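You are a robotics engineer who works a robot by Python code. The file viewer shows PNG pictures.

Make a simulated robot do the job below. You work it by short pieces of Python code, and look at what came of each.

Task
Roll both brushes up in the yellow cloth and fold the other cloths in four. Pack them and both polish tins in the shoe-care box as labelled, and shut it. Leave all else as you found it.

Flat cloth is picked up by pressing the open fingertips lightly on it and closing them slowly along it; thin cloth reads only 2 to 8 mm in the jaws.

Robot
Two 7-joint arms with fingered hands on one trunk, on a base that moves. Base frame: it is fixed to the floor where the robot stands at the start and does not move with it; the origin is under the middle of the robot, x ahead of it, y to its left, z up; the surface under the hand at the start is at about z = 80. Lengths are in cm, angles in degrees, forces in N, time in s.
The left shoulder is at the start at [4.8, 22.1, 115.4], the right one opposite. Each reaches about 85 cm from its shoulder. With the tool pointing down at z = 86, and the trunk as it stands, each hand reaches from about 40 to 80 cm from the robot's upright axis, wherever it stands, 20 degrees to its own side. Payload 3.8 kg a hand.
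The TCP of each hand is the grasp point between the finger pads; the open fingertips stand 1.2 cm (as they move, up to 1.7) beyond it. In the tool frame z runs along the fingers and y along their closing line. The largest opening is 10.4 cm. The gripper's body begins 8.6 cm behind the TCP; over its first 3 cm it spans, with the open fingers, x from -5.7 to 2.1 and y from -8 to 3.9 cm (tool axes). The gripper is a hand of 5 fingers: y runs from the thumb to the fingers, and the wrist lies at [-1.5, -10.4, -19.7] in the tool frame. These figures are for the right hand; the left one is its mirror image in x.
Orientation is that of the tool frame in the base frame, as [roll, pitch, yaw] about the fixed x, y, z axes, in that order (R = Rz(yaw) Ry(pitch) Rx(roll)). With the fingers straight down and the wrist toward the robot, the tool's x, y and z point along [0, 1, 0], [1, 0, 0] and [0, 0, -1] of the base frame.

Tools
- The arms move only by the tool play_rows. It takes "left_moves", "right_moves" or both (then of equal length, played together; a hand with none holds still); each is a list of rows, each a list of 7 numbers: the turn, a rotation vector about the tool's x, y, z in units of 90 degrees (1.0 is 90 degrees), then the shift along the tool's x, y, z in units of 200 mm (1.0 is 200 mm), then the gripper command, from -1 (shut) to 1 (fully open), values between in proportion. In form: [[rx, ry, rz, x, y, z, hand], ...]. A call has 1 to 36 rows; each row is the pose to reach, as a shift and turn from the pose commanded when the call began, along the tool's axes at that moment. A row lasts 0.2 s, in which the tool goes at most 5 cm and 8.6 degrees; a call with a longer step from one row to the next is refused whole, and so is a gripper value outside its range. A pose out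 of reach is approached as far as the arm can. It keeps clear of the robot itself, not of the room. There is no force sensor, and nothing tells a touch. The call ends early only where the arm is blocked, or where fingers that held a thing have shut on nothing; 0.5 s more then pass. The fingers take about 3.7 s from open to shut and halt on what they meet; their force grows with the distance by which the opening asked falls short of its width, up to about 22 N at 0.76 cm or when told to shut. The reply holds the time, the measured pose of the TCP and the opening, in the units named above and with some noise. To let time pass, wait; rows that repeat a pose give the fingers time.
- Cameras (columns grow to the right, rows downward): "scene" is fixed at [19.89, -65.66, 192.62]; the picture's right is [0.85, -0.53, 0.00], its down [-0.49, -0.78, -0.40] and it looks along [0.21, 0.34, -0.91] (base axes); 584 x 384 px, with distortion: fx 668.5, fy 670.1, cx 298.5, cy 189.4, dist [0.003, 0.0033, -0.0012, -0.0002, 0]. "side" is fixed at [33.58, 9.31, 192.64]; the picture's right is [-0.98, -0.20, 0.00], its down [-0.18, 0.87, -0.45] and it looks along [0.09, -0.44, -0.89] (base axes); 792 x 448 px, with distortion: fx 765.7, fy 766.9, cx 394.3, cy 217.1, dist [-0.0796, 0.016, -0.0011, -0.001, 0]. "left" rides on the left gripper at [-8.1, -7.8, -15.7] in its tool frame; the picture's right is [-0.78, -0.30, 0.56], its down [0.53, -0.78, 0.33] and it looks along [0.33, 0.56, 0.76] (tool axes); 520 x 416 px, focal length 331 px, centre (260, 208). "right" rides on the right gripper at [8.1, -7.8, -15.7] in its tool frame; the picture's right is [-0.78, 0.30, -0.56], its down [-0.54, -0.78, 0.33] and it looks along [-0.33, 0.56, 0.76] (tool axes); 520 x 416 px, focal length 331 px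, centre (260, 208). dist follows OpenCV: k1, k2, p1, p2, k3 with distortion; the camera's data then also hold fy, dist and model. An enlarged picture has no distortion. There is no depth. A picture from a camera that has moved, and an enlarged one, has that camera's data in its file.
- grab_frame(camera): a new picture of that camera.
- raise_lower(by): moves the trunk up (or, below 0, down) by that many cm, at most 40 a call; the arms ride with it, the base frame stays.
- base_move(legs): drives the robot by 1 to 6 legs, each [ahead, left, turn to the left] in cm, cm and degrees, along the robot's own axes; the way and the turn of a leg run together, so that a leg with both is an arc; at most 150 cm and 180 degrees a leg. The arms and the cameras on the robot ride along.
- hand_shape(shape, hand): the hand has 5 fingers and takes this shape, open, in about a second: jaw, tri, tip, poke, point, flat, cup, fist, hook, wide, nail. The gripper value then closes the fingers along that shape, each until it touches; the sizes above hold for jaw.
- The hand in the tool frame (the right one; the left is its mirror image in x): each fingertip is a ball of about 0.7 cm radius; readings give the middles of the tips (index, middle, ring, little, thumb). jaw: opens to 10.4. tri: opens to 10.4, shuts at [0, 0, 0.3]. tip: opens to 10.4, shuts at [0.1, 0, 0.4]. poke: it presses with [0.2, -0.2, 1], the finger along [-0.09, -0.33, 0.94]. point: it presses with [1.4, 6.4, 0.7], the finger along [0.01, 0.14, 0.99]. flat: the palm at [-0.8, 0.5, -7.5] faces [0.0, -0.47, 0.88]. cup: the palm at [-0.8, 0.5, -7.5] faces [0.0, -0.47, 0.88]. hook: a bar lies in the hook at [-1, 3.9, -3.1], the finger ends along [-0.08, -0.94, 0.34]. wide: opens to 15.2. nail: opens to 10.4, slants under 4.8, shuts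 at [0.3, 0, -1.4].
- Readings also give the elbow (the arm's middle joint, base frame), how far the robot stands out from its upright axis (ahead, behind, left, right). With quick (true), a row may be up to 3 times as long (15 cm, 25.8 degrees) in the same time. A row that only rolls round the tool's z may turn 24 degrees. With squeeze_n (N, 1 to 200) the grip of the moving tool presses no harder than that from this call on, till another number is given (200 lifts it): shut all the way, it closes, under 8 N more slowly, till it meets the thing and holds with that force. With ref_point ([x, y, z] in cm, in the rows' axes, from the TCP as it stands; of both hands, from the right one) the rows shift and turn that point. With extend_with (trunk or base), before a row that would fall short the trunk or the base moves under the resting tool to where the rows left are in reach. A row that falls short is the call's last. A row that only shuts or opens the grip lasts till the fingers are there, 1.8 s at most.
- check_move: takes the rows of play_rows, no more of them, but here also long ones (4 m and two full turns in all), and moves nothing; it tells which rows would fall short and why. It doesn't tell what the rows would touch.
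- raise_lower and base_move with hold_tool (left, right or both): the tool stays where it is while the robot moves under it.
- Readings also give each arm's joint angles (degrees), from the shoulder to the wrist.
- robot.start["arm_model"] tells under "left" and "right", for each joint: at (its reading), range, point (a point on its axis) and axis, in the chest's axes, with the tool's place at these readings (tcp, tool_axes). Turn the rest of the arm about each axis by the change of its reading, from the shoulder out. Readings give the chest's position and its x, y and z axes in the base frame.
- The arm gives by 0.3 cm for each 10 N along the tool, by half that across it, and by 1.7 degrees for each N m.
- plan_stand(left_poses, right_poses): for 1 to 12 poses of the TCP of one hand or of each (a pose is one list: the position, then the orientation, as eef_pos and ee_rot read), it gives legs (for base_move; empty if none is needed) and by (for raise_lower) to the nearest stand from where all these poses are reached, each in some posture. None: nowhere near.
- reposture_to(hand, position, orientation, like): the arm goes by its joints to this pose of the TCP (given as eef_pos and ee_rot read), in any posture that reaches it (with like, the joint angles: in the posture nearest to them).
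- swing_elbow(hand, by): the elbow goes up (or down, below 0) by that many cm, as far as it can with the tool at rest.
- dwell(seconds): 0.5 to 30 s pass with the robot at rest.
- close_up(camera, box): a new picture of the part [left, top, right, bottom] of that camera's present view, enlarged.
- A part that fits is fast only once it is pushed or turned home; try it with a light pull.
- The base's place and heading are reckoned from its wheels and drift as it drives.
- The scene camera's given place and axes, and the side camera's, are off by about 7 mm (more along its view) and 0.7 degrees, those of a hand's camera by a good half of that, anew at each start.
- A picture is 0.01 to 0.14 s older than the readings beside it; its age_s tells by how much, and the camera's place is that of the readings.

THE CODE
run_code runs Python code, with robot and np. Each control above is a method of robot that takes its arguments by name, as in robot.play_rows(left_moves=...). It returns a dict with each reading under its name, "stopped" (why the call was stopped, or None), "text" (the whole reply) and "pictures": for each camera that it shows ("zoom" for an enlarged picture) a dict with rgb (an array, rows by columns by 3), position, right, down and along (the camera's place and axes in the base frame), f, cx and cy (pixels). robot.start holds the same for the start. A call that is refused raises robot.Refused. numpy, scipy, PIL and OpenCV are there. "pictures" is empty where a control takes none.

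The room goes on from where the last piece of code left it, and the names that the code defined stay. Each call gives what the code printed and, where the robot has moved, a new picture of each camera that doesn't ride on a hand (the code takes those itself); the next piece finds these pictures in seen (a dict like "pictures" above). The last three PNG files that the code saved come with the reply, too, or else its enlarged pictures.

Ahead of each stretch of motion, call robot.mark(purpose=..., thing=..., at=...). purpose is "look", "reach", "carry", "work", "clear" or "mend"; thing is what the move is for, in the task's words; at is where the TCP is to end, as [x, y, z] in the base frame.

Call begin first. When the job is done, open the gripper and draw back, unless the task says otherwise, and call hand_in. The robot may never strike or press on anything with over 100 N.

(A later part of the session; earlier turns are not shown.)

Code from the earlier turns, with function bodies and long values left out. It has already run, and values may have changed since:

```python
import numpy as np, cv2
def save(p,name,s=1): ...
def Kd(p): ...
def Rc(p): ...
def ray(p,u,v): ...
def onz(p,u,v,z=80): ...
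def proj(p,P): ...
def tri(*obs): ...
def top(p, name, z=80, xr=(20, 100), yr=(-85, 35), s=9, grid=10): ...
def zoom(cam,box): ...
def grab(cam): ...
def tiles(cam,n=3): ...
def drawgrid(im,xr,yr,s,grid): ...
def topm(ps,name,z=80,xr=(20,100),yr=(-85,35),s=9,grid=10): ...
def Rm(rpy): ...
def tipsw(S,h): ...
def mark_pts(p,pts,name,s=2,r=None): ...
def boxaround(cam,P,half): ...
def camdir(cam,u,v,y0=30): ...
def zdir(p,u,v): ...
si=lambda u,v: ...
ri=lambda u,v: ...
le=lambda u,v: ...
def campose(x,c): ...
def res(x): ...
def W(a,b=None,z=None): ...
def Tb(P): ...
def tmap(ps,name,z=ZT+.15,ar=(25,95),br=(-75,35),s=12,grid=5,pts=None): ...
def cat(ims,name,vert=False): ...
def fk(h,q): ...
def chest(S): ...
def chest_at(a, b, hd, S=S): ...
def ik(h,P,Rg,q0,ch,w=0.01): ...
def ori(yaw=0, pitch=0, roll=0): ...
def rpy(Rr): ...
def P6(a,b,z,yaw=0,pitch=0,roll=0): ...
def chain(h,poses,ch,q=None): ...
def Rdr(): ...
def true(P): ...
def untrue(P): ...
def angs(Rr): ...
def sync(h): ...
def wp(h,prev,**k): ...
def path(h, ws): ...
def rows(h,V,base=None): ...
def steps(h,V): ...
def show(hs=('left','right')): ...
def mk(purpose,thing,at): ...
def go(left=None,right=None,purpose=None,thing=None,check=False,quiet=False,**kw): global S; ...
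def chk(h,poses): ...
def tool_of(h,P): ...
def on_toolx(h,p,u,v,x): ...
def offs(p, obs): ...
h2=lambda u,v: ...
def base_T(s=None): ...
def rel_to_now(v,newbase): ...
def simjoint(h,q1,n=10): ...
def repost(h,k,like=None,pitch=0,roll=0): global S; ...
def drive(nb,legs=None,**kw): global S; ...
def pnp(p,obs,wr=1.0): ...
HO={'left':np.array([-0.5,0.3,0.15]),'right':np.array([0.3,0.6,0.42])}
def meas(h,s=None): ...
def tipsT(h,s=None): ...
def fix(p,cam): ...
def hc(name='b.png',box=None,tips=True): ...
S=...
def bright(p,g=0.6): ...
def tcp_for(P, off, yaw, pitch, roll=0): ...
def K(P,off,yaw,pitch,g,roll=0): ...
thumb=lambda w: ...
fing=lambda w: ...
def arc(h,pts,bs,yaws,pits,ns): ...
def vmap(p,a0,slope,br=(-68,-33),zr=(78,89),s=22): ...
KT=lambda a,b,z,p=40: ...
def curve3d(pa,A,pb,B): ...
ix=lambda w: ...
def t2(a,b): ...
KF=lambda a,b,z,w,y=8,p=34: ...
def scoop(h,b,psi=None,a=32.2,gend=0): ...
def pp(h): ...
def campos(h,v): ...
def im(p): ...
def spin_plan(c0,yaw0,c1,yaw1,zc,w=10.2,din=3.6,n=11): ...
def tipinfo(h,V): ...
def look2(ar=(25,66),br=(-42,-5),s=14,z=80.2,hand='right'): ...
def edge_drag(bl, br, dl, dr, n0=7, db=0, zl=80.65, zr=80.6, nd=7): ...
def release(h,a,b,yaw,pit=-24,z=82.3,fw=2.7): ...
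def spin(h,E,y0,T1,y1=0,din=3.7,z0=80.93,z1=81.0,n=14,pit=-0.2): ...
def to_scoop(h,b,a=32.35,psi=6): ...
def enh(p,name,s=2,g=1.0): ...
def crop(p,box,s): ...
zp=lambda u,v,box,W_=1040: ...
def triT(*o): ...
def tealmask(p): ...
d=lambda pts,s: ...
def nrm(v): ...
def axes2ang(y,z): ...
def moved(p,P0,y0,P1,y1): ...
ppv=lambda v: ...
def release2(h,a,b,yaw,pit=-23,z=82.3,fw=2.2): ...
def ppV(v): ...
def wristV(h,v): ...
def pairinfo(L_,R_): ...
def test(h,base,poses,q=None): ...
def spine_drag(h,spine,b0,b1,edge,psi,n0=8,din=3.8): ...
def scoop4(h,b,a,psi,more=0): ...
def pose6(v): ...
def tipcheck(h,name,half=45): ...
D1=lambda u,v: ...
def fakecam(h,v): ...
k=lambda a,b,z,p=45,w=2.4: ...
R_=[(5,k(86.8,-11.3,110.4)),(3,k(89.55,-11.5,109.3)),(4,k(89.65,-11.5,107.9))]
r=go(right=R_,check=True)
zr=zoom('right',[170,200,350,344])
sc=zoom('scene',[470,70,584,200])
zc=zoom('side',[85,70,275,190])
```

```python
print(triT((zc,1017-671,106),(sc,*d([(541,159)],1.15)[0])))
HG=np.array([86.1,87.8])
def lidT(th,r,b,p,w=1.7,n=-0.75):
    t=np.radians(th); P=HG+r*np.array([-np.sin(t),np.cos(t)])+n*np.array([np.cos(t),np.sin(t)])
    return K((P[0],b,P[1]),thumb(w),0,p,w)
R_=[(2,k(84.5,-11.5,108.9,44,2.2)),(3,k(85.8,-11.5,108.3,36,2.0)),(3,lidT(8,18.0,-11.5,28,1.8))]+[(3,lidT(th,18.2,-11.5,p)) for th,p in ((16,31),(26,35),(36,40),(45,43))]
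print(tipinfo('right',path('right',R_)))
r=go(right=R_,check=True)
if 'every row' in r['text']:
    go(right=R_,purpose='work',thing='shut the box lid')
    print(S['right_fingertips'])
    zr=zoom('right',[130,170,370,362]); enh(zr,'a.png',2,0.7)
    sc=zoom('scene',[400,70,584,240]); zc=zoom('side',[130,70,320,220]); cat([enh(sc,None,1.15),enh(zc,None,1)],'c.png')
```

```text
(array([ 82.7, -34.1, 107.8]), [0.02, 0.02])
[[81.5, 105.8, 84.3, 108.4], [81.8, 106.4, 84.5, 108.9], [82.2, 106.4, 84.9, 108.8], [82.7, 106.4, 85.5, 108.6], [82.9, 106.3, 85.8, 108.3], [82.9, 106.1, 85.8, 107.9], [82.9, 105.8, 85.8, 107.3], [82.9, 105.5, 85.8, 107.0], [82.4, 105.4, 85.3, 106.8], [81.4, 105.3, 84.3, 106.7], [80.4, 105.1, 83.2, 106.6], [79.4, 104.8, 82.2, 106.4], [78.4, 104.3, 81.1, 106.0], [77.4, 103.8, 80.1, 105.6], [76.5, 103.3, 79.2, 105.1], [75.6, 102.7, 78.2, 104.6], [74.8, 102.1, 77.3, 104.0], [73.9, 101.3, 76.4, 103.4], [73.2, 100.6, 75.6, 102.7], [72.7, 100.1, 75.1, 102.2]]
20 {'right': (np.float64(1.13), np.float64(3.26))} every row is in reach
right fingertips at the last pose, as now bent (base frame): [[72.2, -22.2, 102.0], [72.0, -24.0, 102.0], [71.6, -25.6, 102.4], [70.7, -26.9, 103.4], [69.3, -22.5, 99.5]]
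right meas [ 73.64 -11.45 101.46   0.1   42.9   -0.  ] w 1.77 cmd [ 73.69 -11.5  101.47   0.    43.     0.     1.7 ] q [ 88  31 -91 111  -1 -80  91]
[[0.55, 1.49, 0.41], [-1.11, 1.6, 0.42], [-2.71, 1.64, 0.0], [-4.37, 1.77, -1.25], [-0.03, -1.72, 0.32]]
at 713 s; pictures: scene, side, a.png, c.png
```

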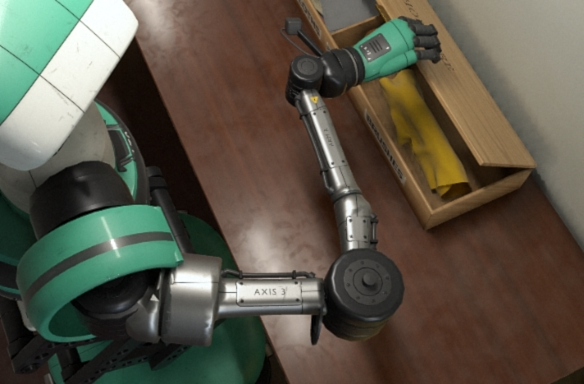

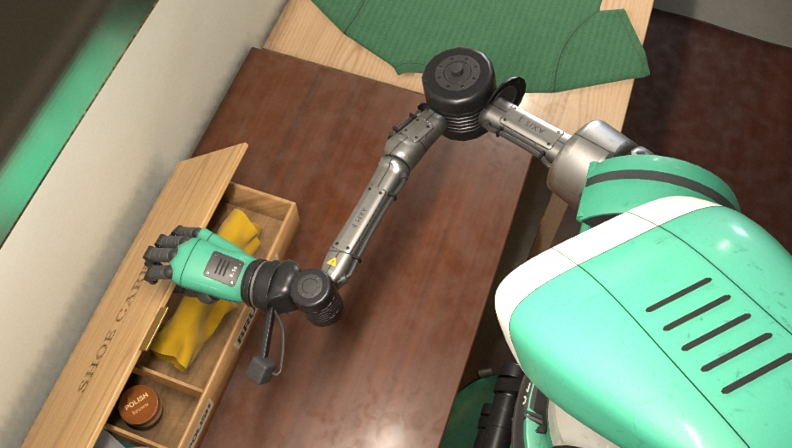

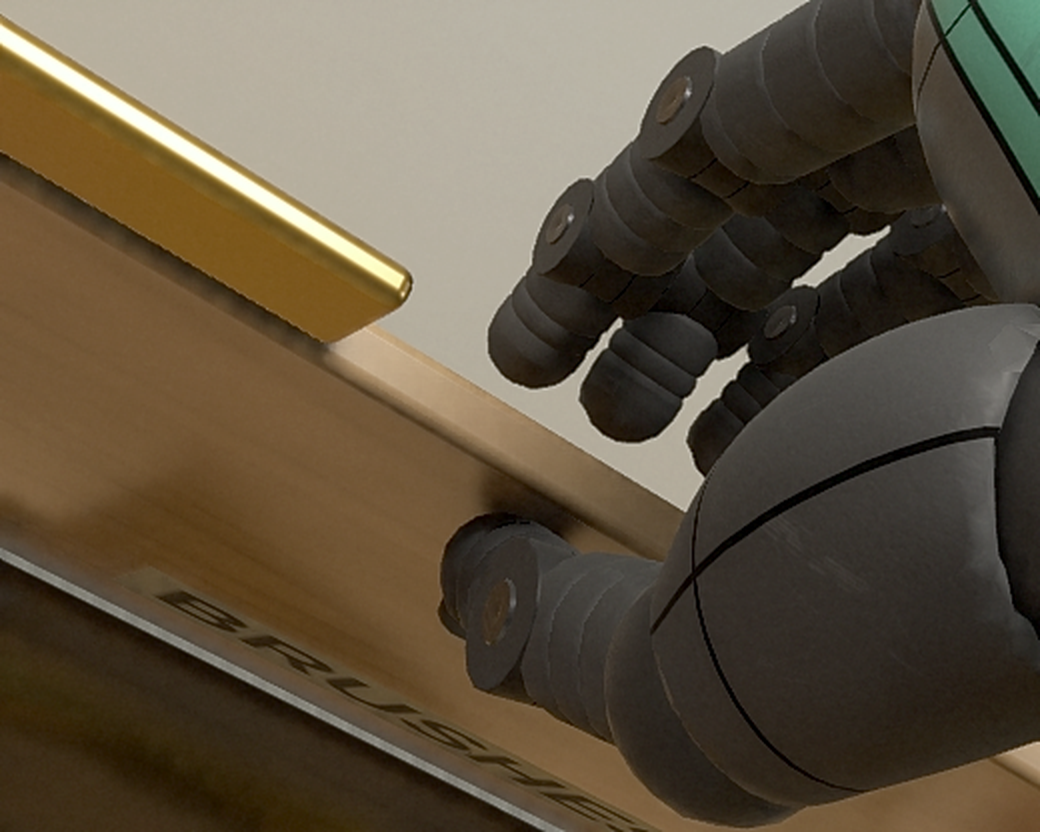

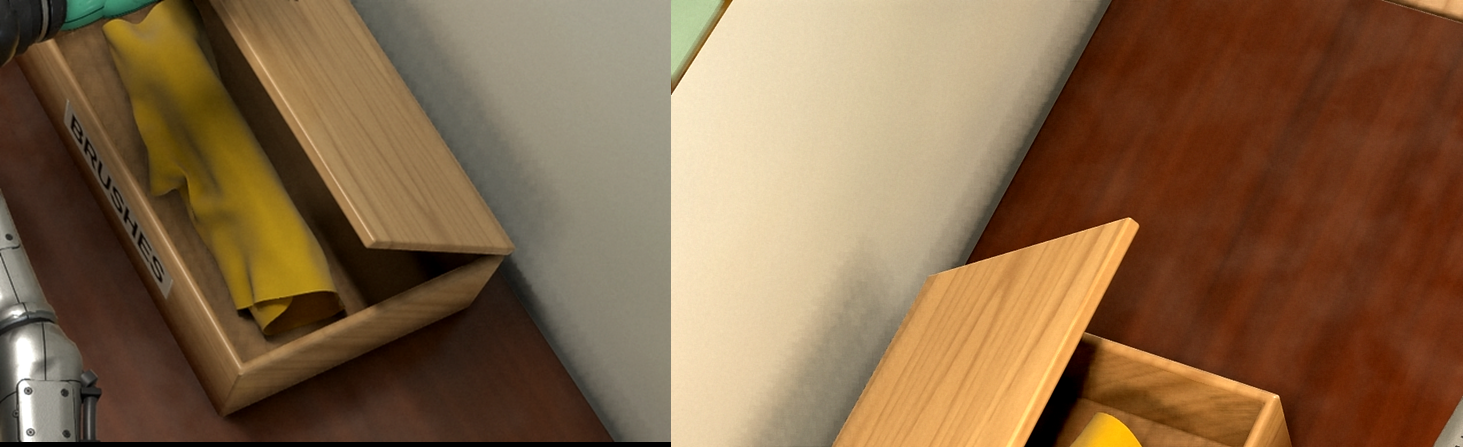

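```python
p1=zoom('scene',[400,70,584,240]); p2=zoom('side',[130,70,320,220])
cat([enh(p1,None,1.0,0.8),enh(p2,None,1.0,0.8)],'a.png')
hc('b.png')
cat([enh(grab('scene'),None,1.5,0.8),enh(grab('side'),None,1.2,0.8)],'c.png')
print(tipsT('right'))
```

```text
[[ 75.01232228 -10.9011379  102.17393151]
 [ 75.10260632 -12.56098285 102.24148537]
 [ 74.84879818 -14.16142826 102.57638223]
 [ 74.09602607 -15.82274463 103.58055456]
 [ 72.60061066 -11.48534801 100.05474638]]
at 713 s; pictures: a.png, b.png, c.png
```

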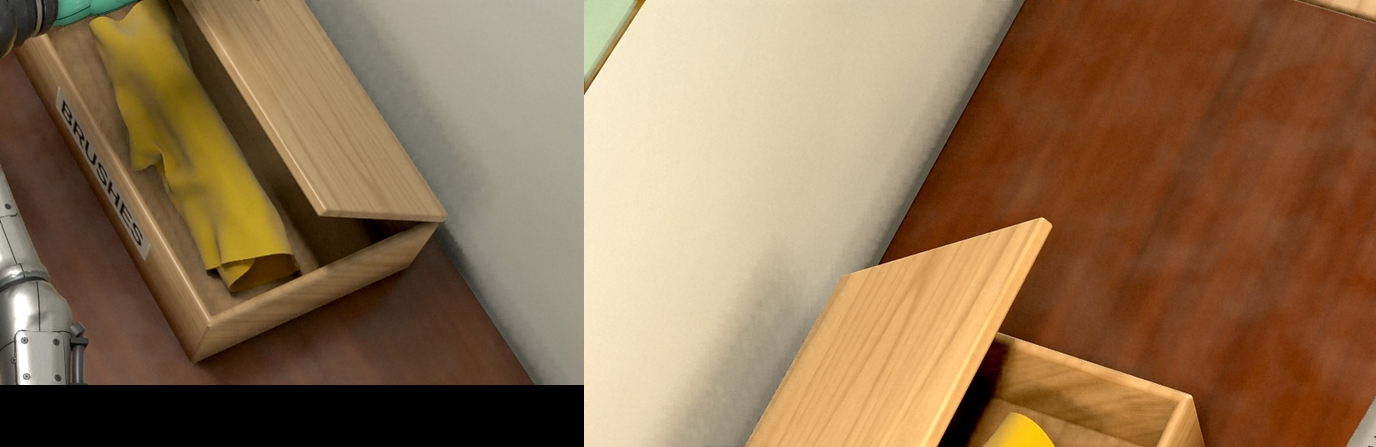

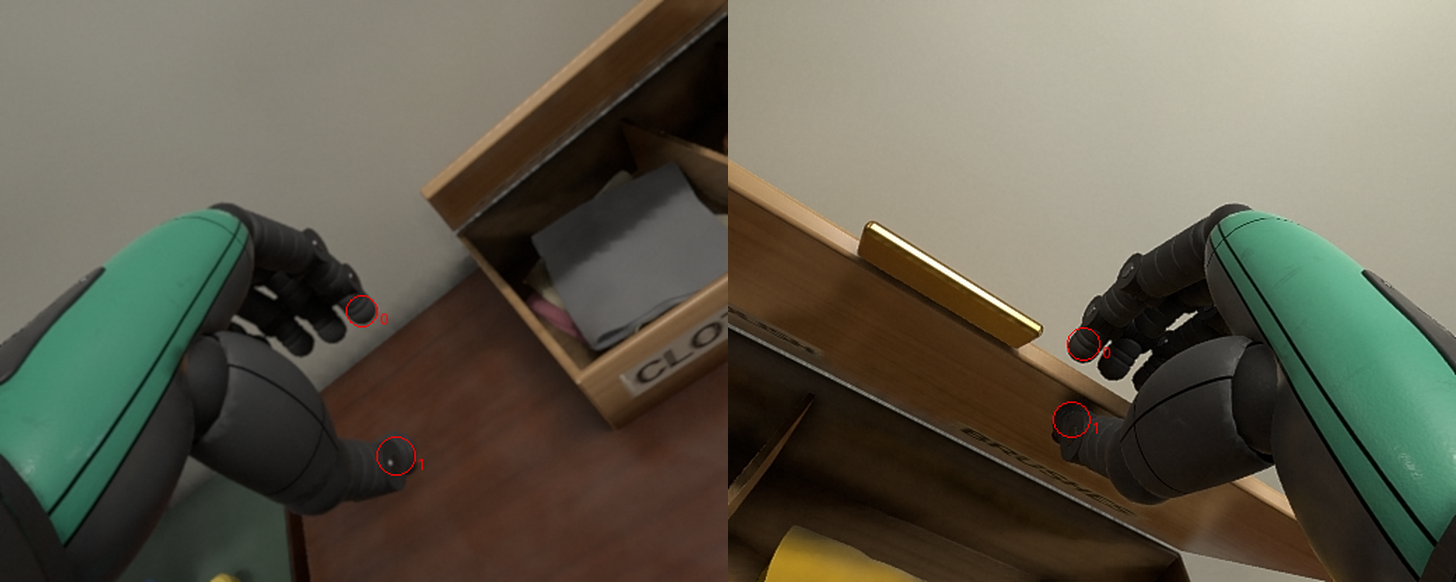

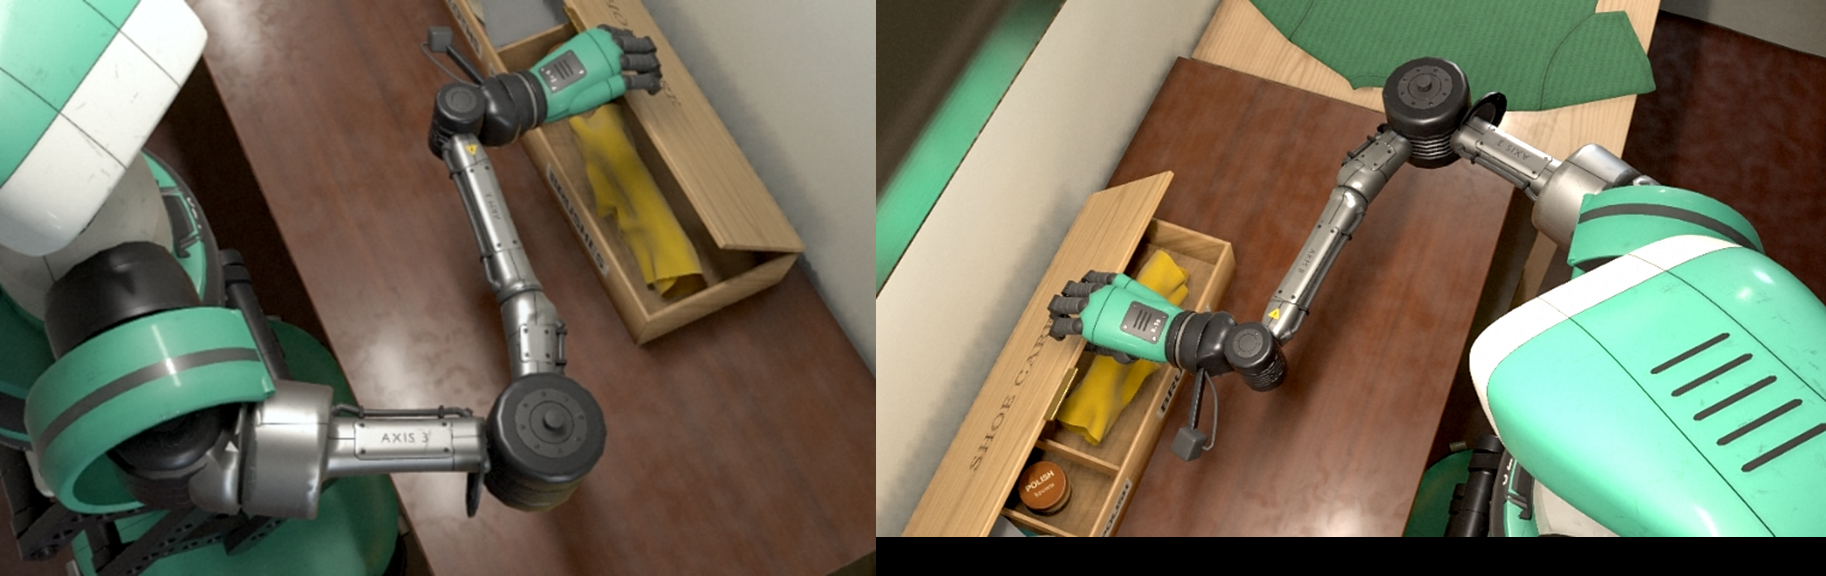

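```python
def lidP(th,r,b,n):
    t=np.radians(th); P=HG+r*np.array([-np.sin(t),np.cos(t)])+n*np.array([np.cos(t),np.sin(t)]); return [P[0],b,P[1]]
p=grab('right')
pts=np.array([lidP(45,20,-2.3,0.5),lidP(45,22,-2.3,0.5),lidP(45,20,-8.3,0.5),lidP(45,22,-8.3,0.5),lidP(45,20,0,0),lidP(45,20,-10,0)])
mark_pts(p,W(pts+HO['right']),'a.png',s=2,r=.2)
ws=[(4,lidT(52,18.3,-9.5,45,1.9)),(4,lidT(61,18.6,-6.8,48,2.2)),(4,lidT(70,19.0,-5.4,51,2.4))]
r=go(right=ws,check=True)
print(tipinfo('right',path('right',ws)))
ws2=ws+[(4,lidT(76,20.6,-5.3,53,2.5,-0.6)),(4,lidT(83,21.3,-5.3,54,2.6,-0.3)),(4,lidT(90,21.4,-5.3,54,2.6,-0.3)),(3,lidT(92,22.4,-5.3,54,2.8,-0.3))]
r=go(right=ws2,check=True)
print(tipinfo('right',path('right',ws2))[12:]); print(HO)
```

```text
12 {'right': (np.float64(1.02), np.float64(0.91))} every row is in reach
right fingertips at the last pose, as now bent (base frame): [[68.0, -15.5, 95.8], [67.8, -17.2, 95.9], [67.3, -18.8, 96.1], [66.2, -20.3, 97.1], [65.8, -15.9, 93.4]]
[[72.5, 99.9, 74.9, 102.0], [72.1, 99.5, 74.5, 101.7], [71.7, 99.0, 74.1, 101.2], [71.2, 98.5, 73.7, 100.8], [70.8, 98.0, 73.3, 100.4], [70.3, 97.4, 72.9, 99.9], [69.9, 96.8, 72.4, 99.4], [69.5, 96.2, 72.0, 98.8], [69.0, 95.5, 71.6, 98.2], [68.6, 94.7, 71.1, 97.5], [68.2, 94.0, 70.8, 96.9], [68.0, 93.6, 70.5, 96.5]]
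27 {'right': (np.float64(1.02), np.float64(0.8))} every row is in reach
right fingertips at the last pose, as now bent (base frame): [[63.7, -14.9, 89.2], [63.6, -16.6, 89.3], [63.1, -18.2, 89.5], [61.9, -19.6, 90.5], [61.7, -15.3, 86.7]]
[[67.5, 93.2, 70.0, 96.2], [66.9, 92.9, 69.5, 95.9], [66.4, 92.6, 68.9, 95.7], [66.0, 92.2, 68.5, 95.3], [65.6, 91.7, 68.1, 94.9], [65.3, 91.2, 67.8, 94.4], [65.1, 90.7, 67.6, 93.9], [64.9, 90.1, 67.4, 93.3], [64.9, 89.4, 67.4, 92.7], [64.8, 88.7, 67.3, 91.9], [64.8, 88.0, 67.3, 91.2], [64.7, 87.5, 67.2, 90.7], [64.4, 87.2, 67.0, 90.4], [64.0, 86.9, 66.6, 90.2], [63.7, 86.7, 66.3, 90.1]]
{'left': array([0.25, 2.05, 0.15]), 'right': array([0.85, 2.1 , 0.42])}
at 713 s; pictures: scene, side, a.png
```

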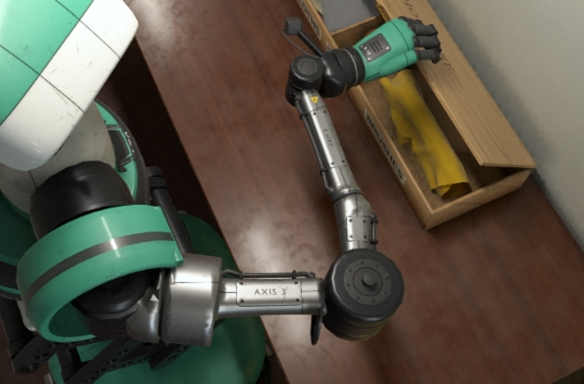

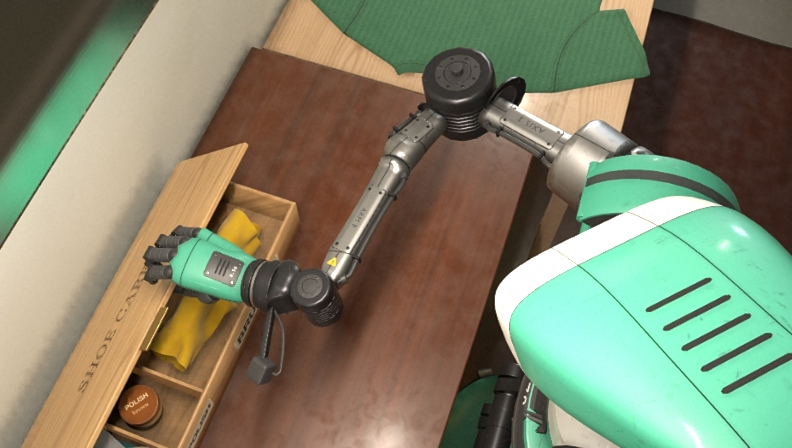

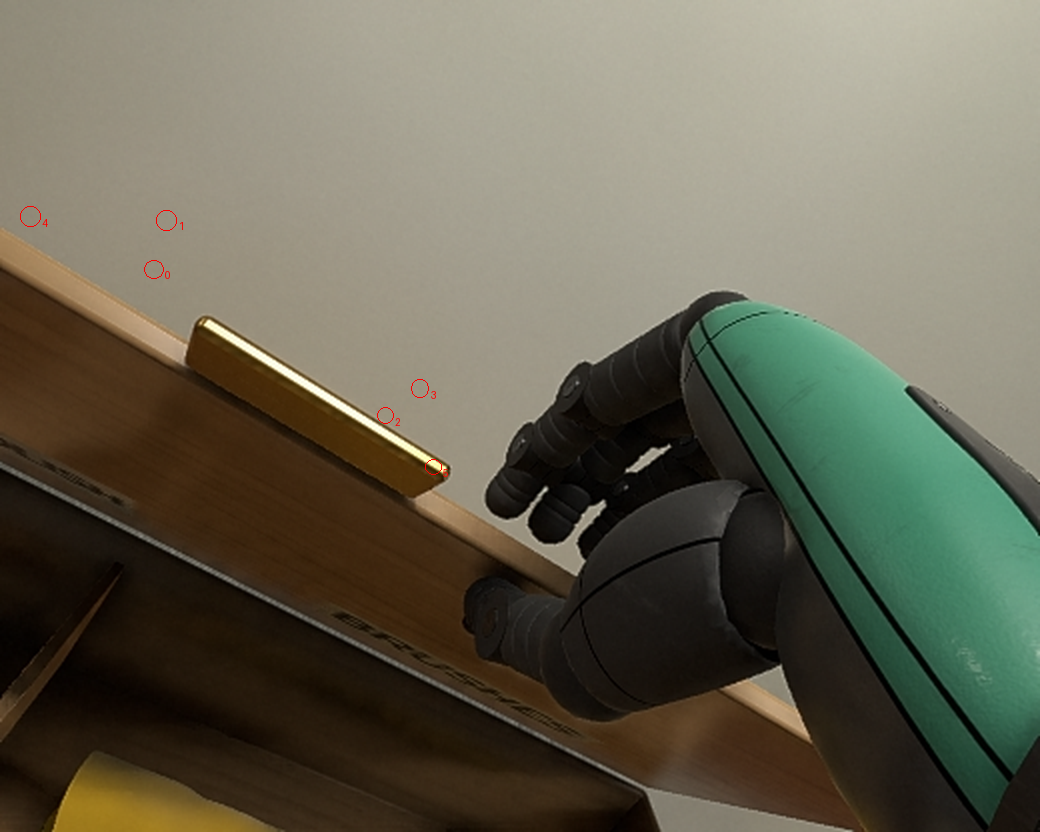

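```python
mark_pts(p,W(pts),'a.png',s=2,r=.2)
```

```text
at 713 s; pictures: a.png
```

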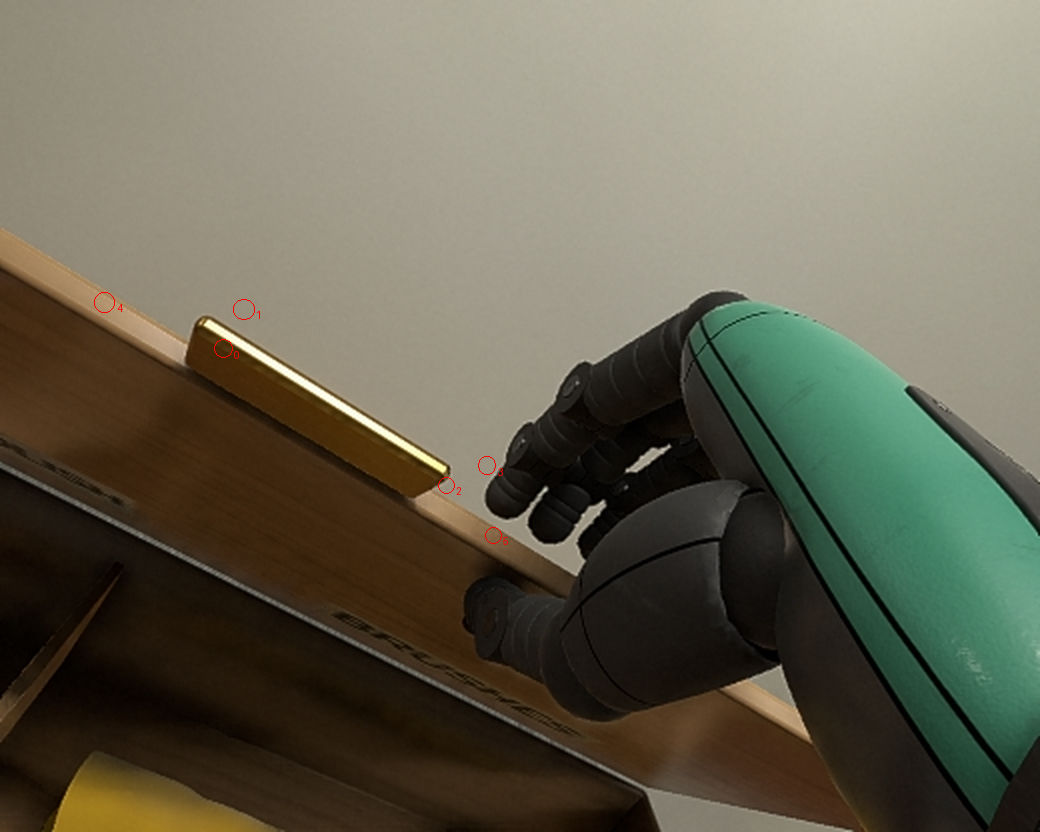

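```python
ws=[(3,lidT(52,18.3,-9.6,45,1.9)),(3,lidT(60,18.7,-7.2,48,2.2)),(3,lidT(68,19.6,-5.6,51,2.4)),(4,lidT(76,20.9,-5.1,53,2.5))]
r=go(right=ws,check=True)
if 'every row' in r['text']:
    r=go(right=ws,purpose='work',thing='lid of the shoe-care box')
    hc('b.png')
    p1=zoom('scene',[400,70,584,240]); p2=zoom('side',[130,70,320,220])
    cat([enh(p1,None,1.0,0.8),enh(p2,None,1.0,0.8)],'a.png')
    print(tipsT('right'))
```

```text
13 {'right': (np.float64(1.19), np.float64(1.07))} every row is in reach
right fingertips at the last pose, as now bent (base frame): [[65.6, -14.9, 94.5], [65.5, -16.6, 94.5], [65.0, -18.2, 94.8], [63.8, -19.7, 95.7], [63.6, -15.3, 92.0]]
right meas [66.6  -5.08 93.86  0.26 52.9  -0.33] w 2.34 cmd [66.62 -5.1  93.93  0.   53.    0.    2.5 ] q [  78   18 -104  108  -24  -95  102]
[[68.07290555 -4.46182104 95.11194933]
 [68.05286555 -6.19184512 95.10806862]
 [67.65621815 -7.8806564  95.45156144]
 [66.86003983 -9.35732007 96.40992696]
 [65.58031521 -5.04274335 91.98394316]]
at 716 s; pictures: scene, side, b.png, a.png
```

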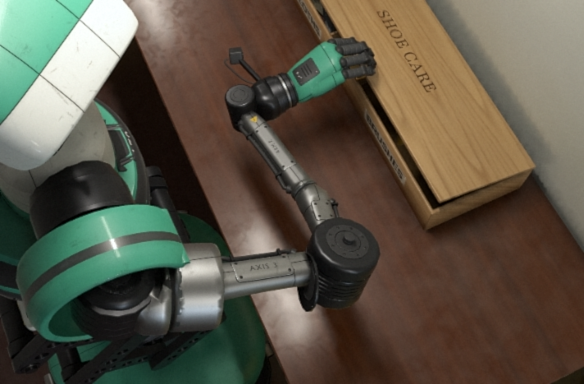

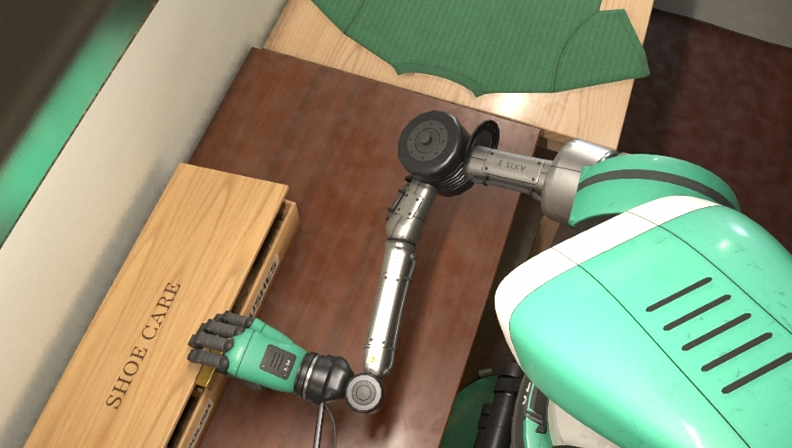

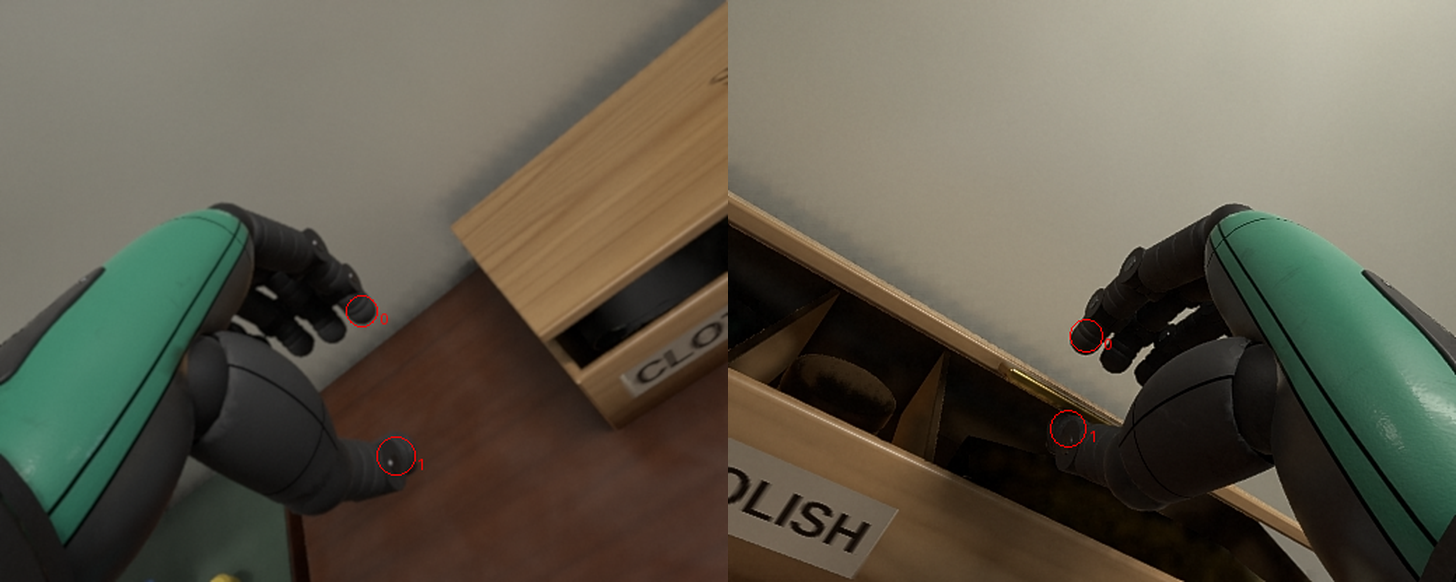

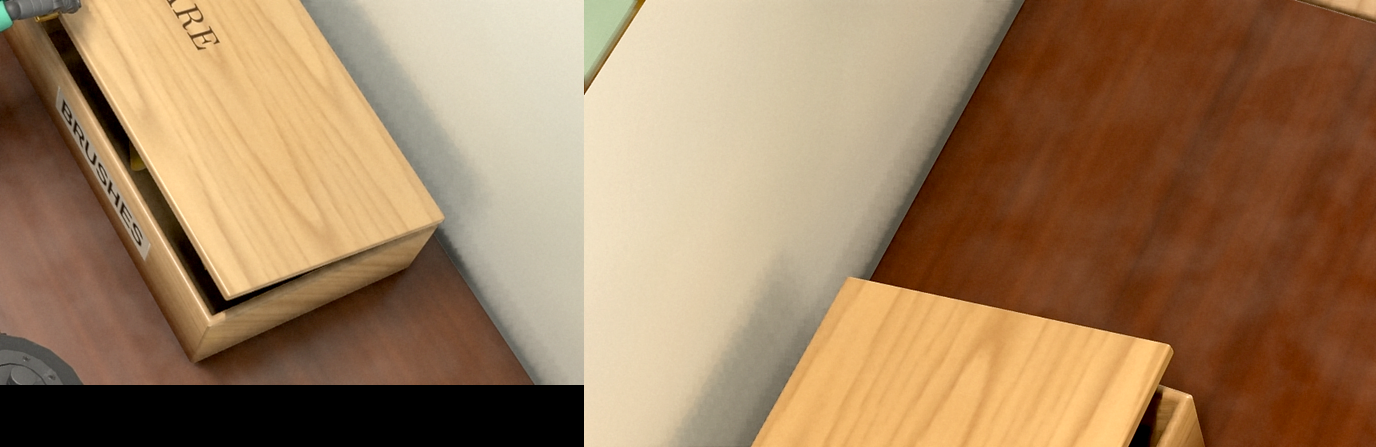

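```python
p=zoom('right',[150,220,330,364])
I=enh(p,'a.png',2,0.6)
pts=np.array([[66.0,b,87.8] for b in (-1,-3,-5,-7)]+[lidP(76,22,-2.1,0.2),lidP(76,20,-2.1,0.2)])
mark_pts(grab('right'),W(pts),'b.png',s=2,r=.15)
```

```text
at 716 s; pictures: a.png, b.png
```

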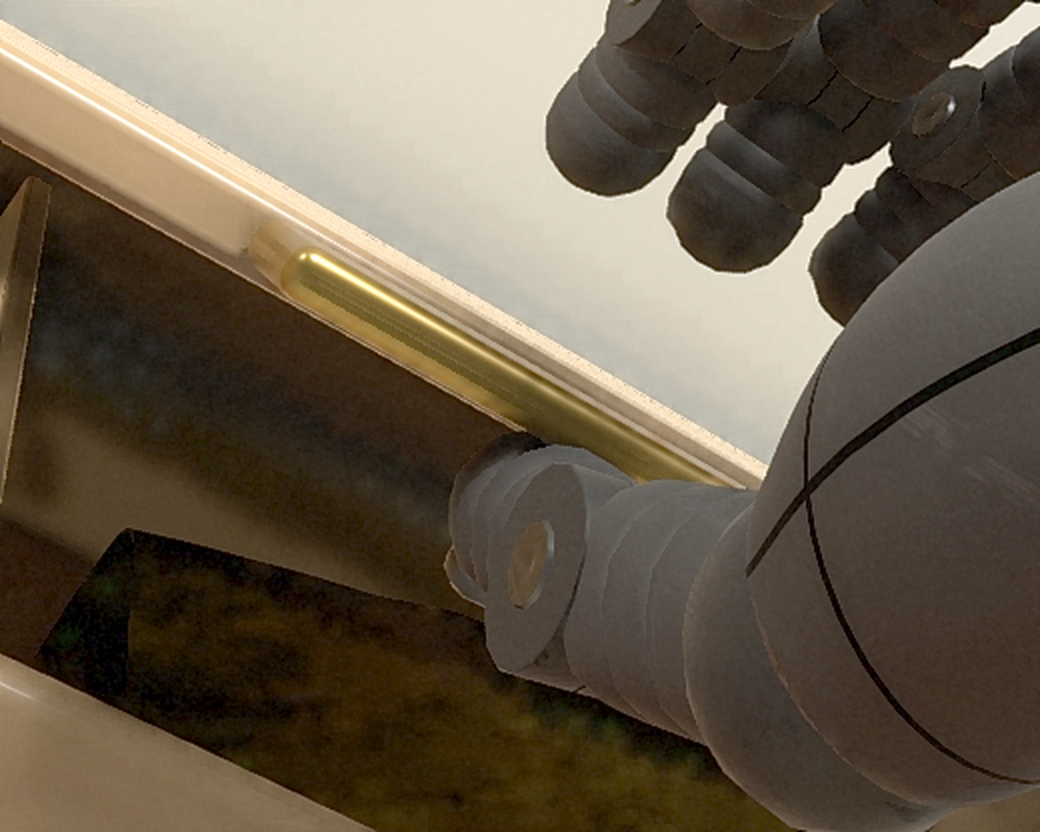

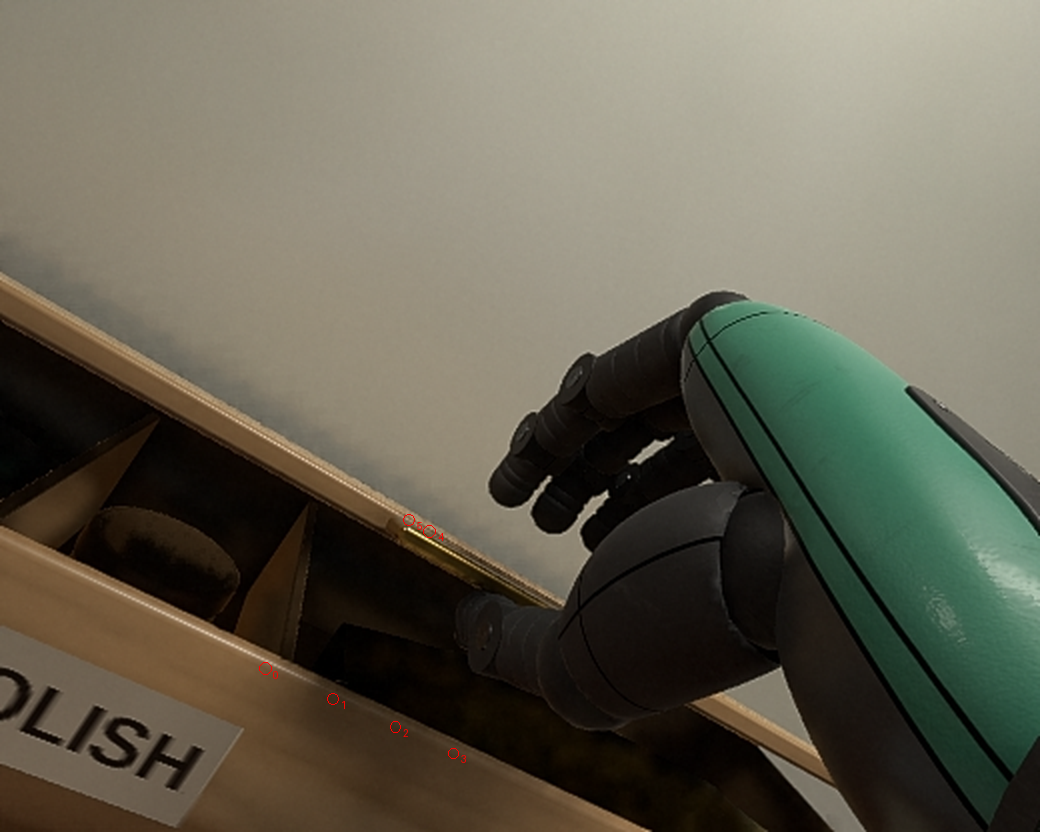

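```python
ws=[(3,lidT(81,21.2,-5.1,54,2.5)),(4,lidT(87,21.3,-5.1,54,2.5)),(4,lidT(91.3,21.4,-5.1,54,2.5))]
r=go(right=ws,check=True); print(tipinfo('right',path('right',ws)))
if 'every row' in r['text']:
    r=go(right=ws,purpose='work',thing='lid of the shoe-care box')
    hc('b.png')
    p1=zoom('scene',[400,70,584,240]); p2=zoom('side',[160,130,340,260])
    cat([enh(p1,None,1.2,0.8),enh(p2,None,1.2,0.8)],'a.png')
    enh(zoom('right',[120,190,330,358]),'c.png',2,0.6)
    print(tipsT('right'))
```

```text
11 {'right': (np.float64(0.73), np.float64(0.46))} every row is in reach
right fingertips at the last pose, as now bent (base frame): [[64.9, -14.9, 89.3], [64.7, -16.5, 89.3], [64.2, -18.2, 89.5], [63.1, -19.6, 90.5], [62.4, -15.1, 86.1]]
[[65.5, 91.7, 68.0, 94.9], [65.2, 91.0, 67.7, 94.2], [65.0, 90.4, 67.5, 93.5], [65.0, 89.8, 67.4, 93.0], [64.9, 89.2, 67.3, 92.4], [64.8, 88.7, 67.3, 91.8], [64.8, 88.2, 67.2, 91.3], [64.8, 87.7, 67.2, 90.8], [64.7, 87.2, 67.2, 90.4], [64.7, 86.8, 67.2, 90.0], [64.7, 86.6, 67.2, 89.7]]
right meas [65.61 -5.11 88.39  0.14 54.   -0.17] w 2.49 cmd [65.67 -5.1  88.38  0.   54.    0.    2.5 ] q [  73   15 -109  102  -29  -96  108]
[[67.06500607 -4.49749426 89.67110571]
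 [67.04516019 -6.22750961 89.66382266]
 [66.64210491 -7.91693122 89.9966906 ]
 [65.82777422 -9.39529229 90.93701717]
 [64.64907872 -5.13282184 86.61917945]]
at 718 s; pictures: scene, side, b.png, a.png, c.png
```

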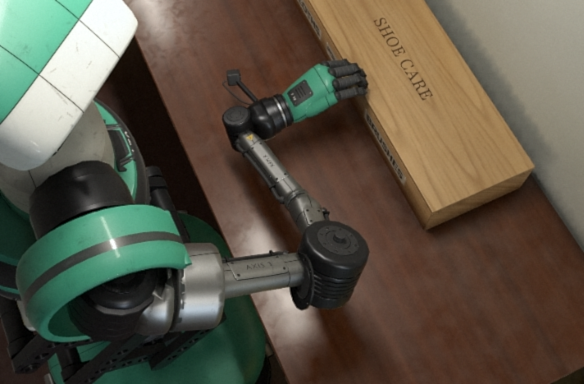

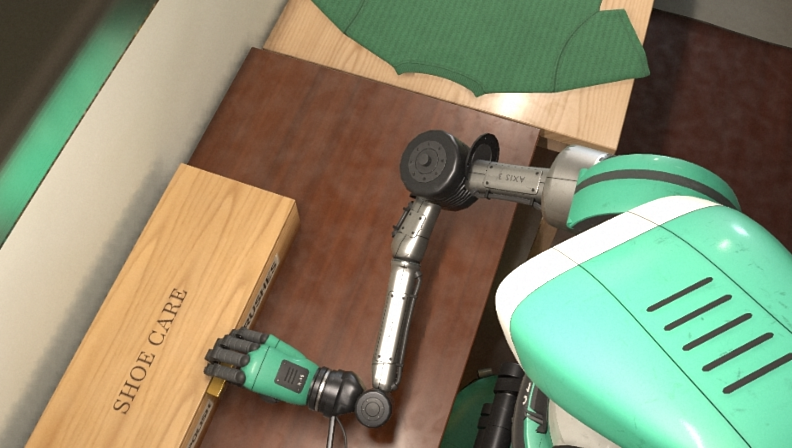

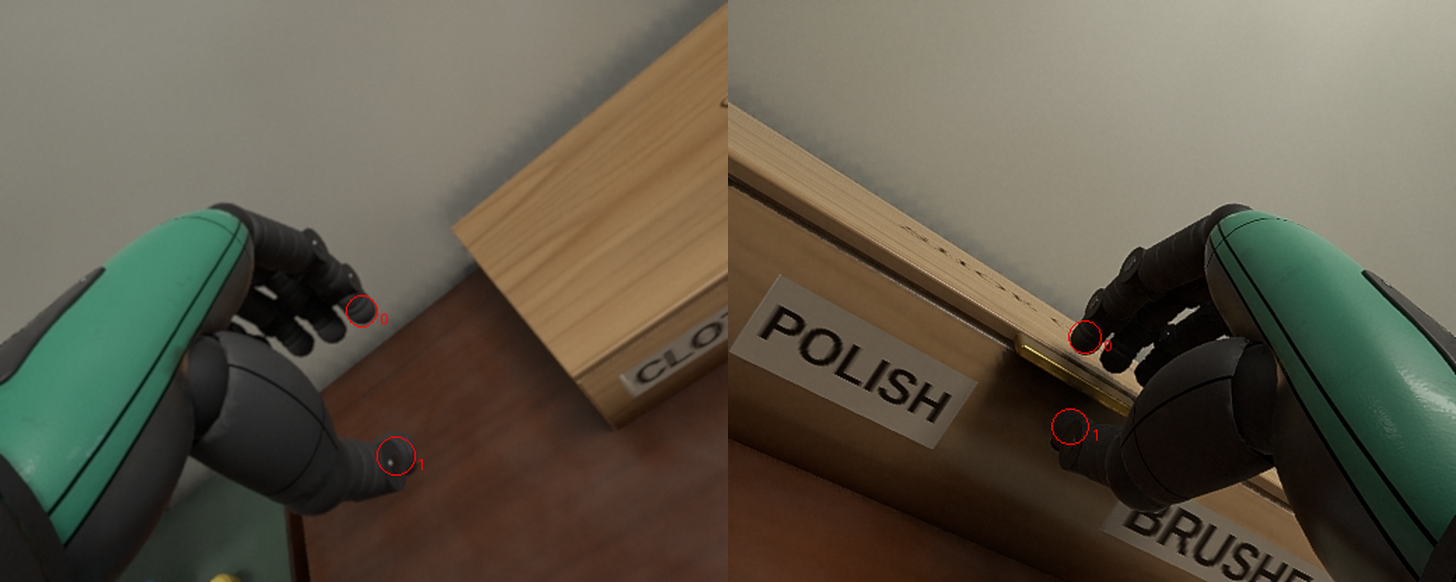

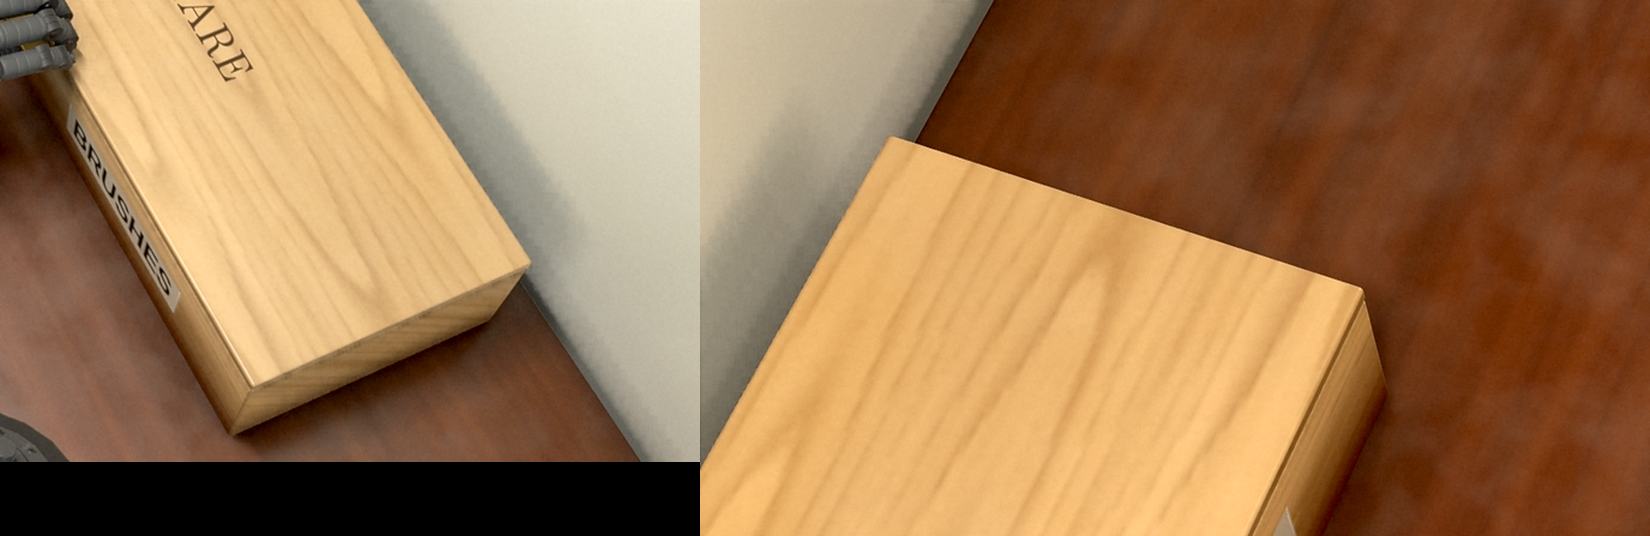

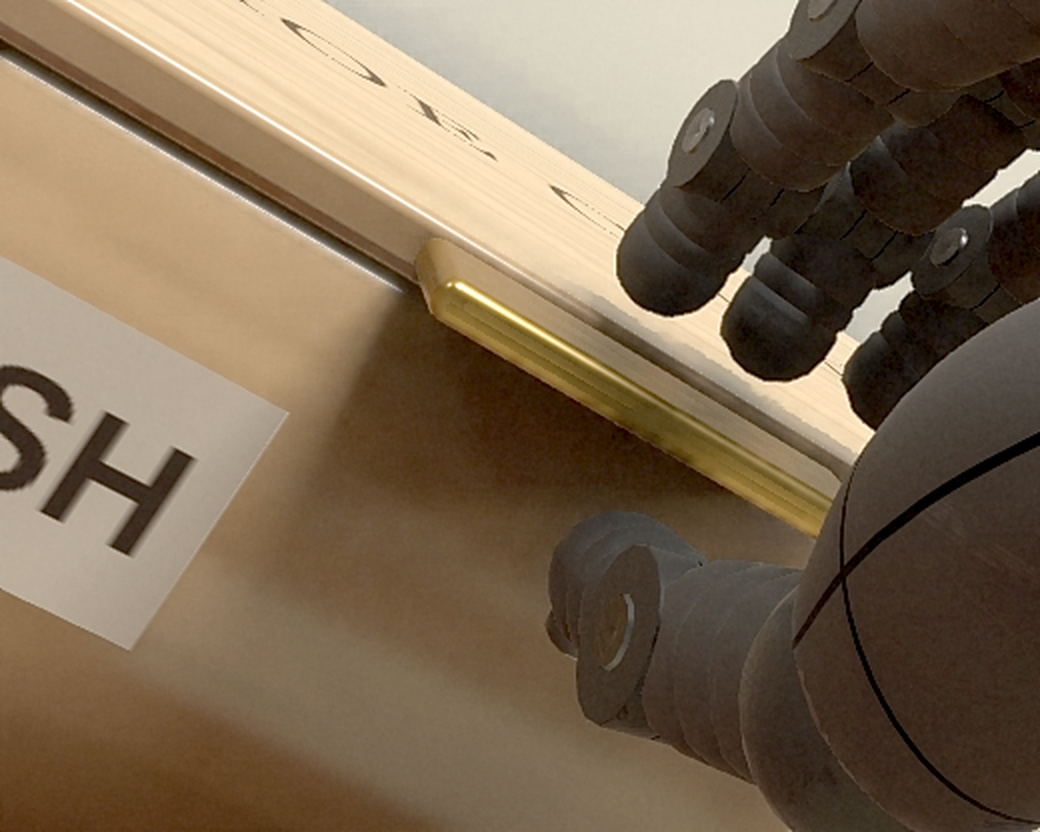

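```python
enh(zoom('scene',[415,160,545,240]),'a.png',2,0.9)
enh(zoom('left',[310,150,470,320]),'b.png',2,0.9)
enh(zoom('right',[0,70,120,190]),'c.png',2,0.9)
```

```text
at 718 s; pictures: a.png, b.png, c.png
```

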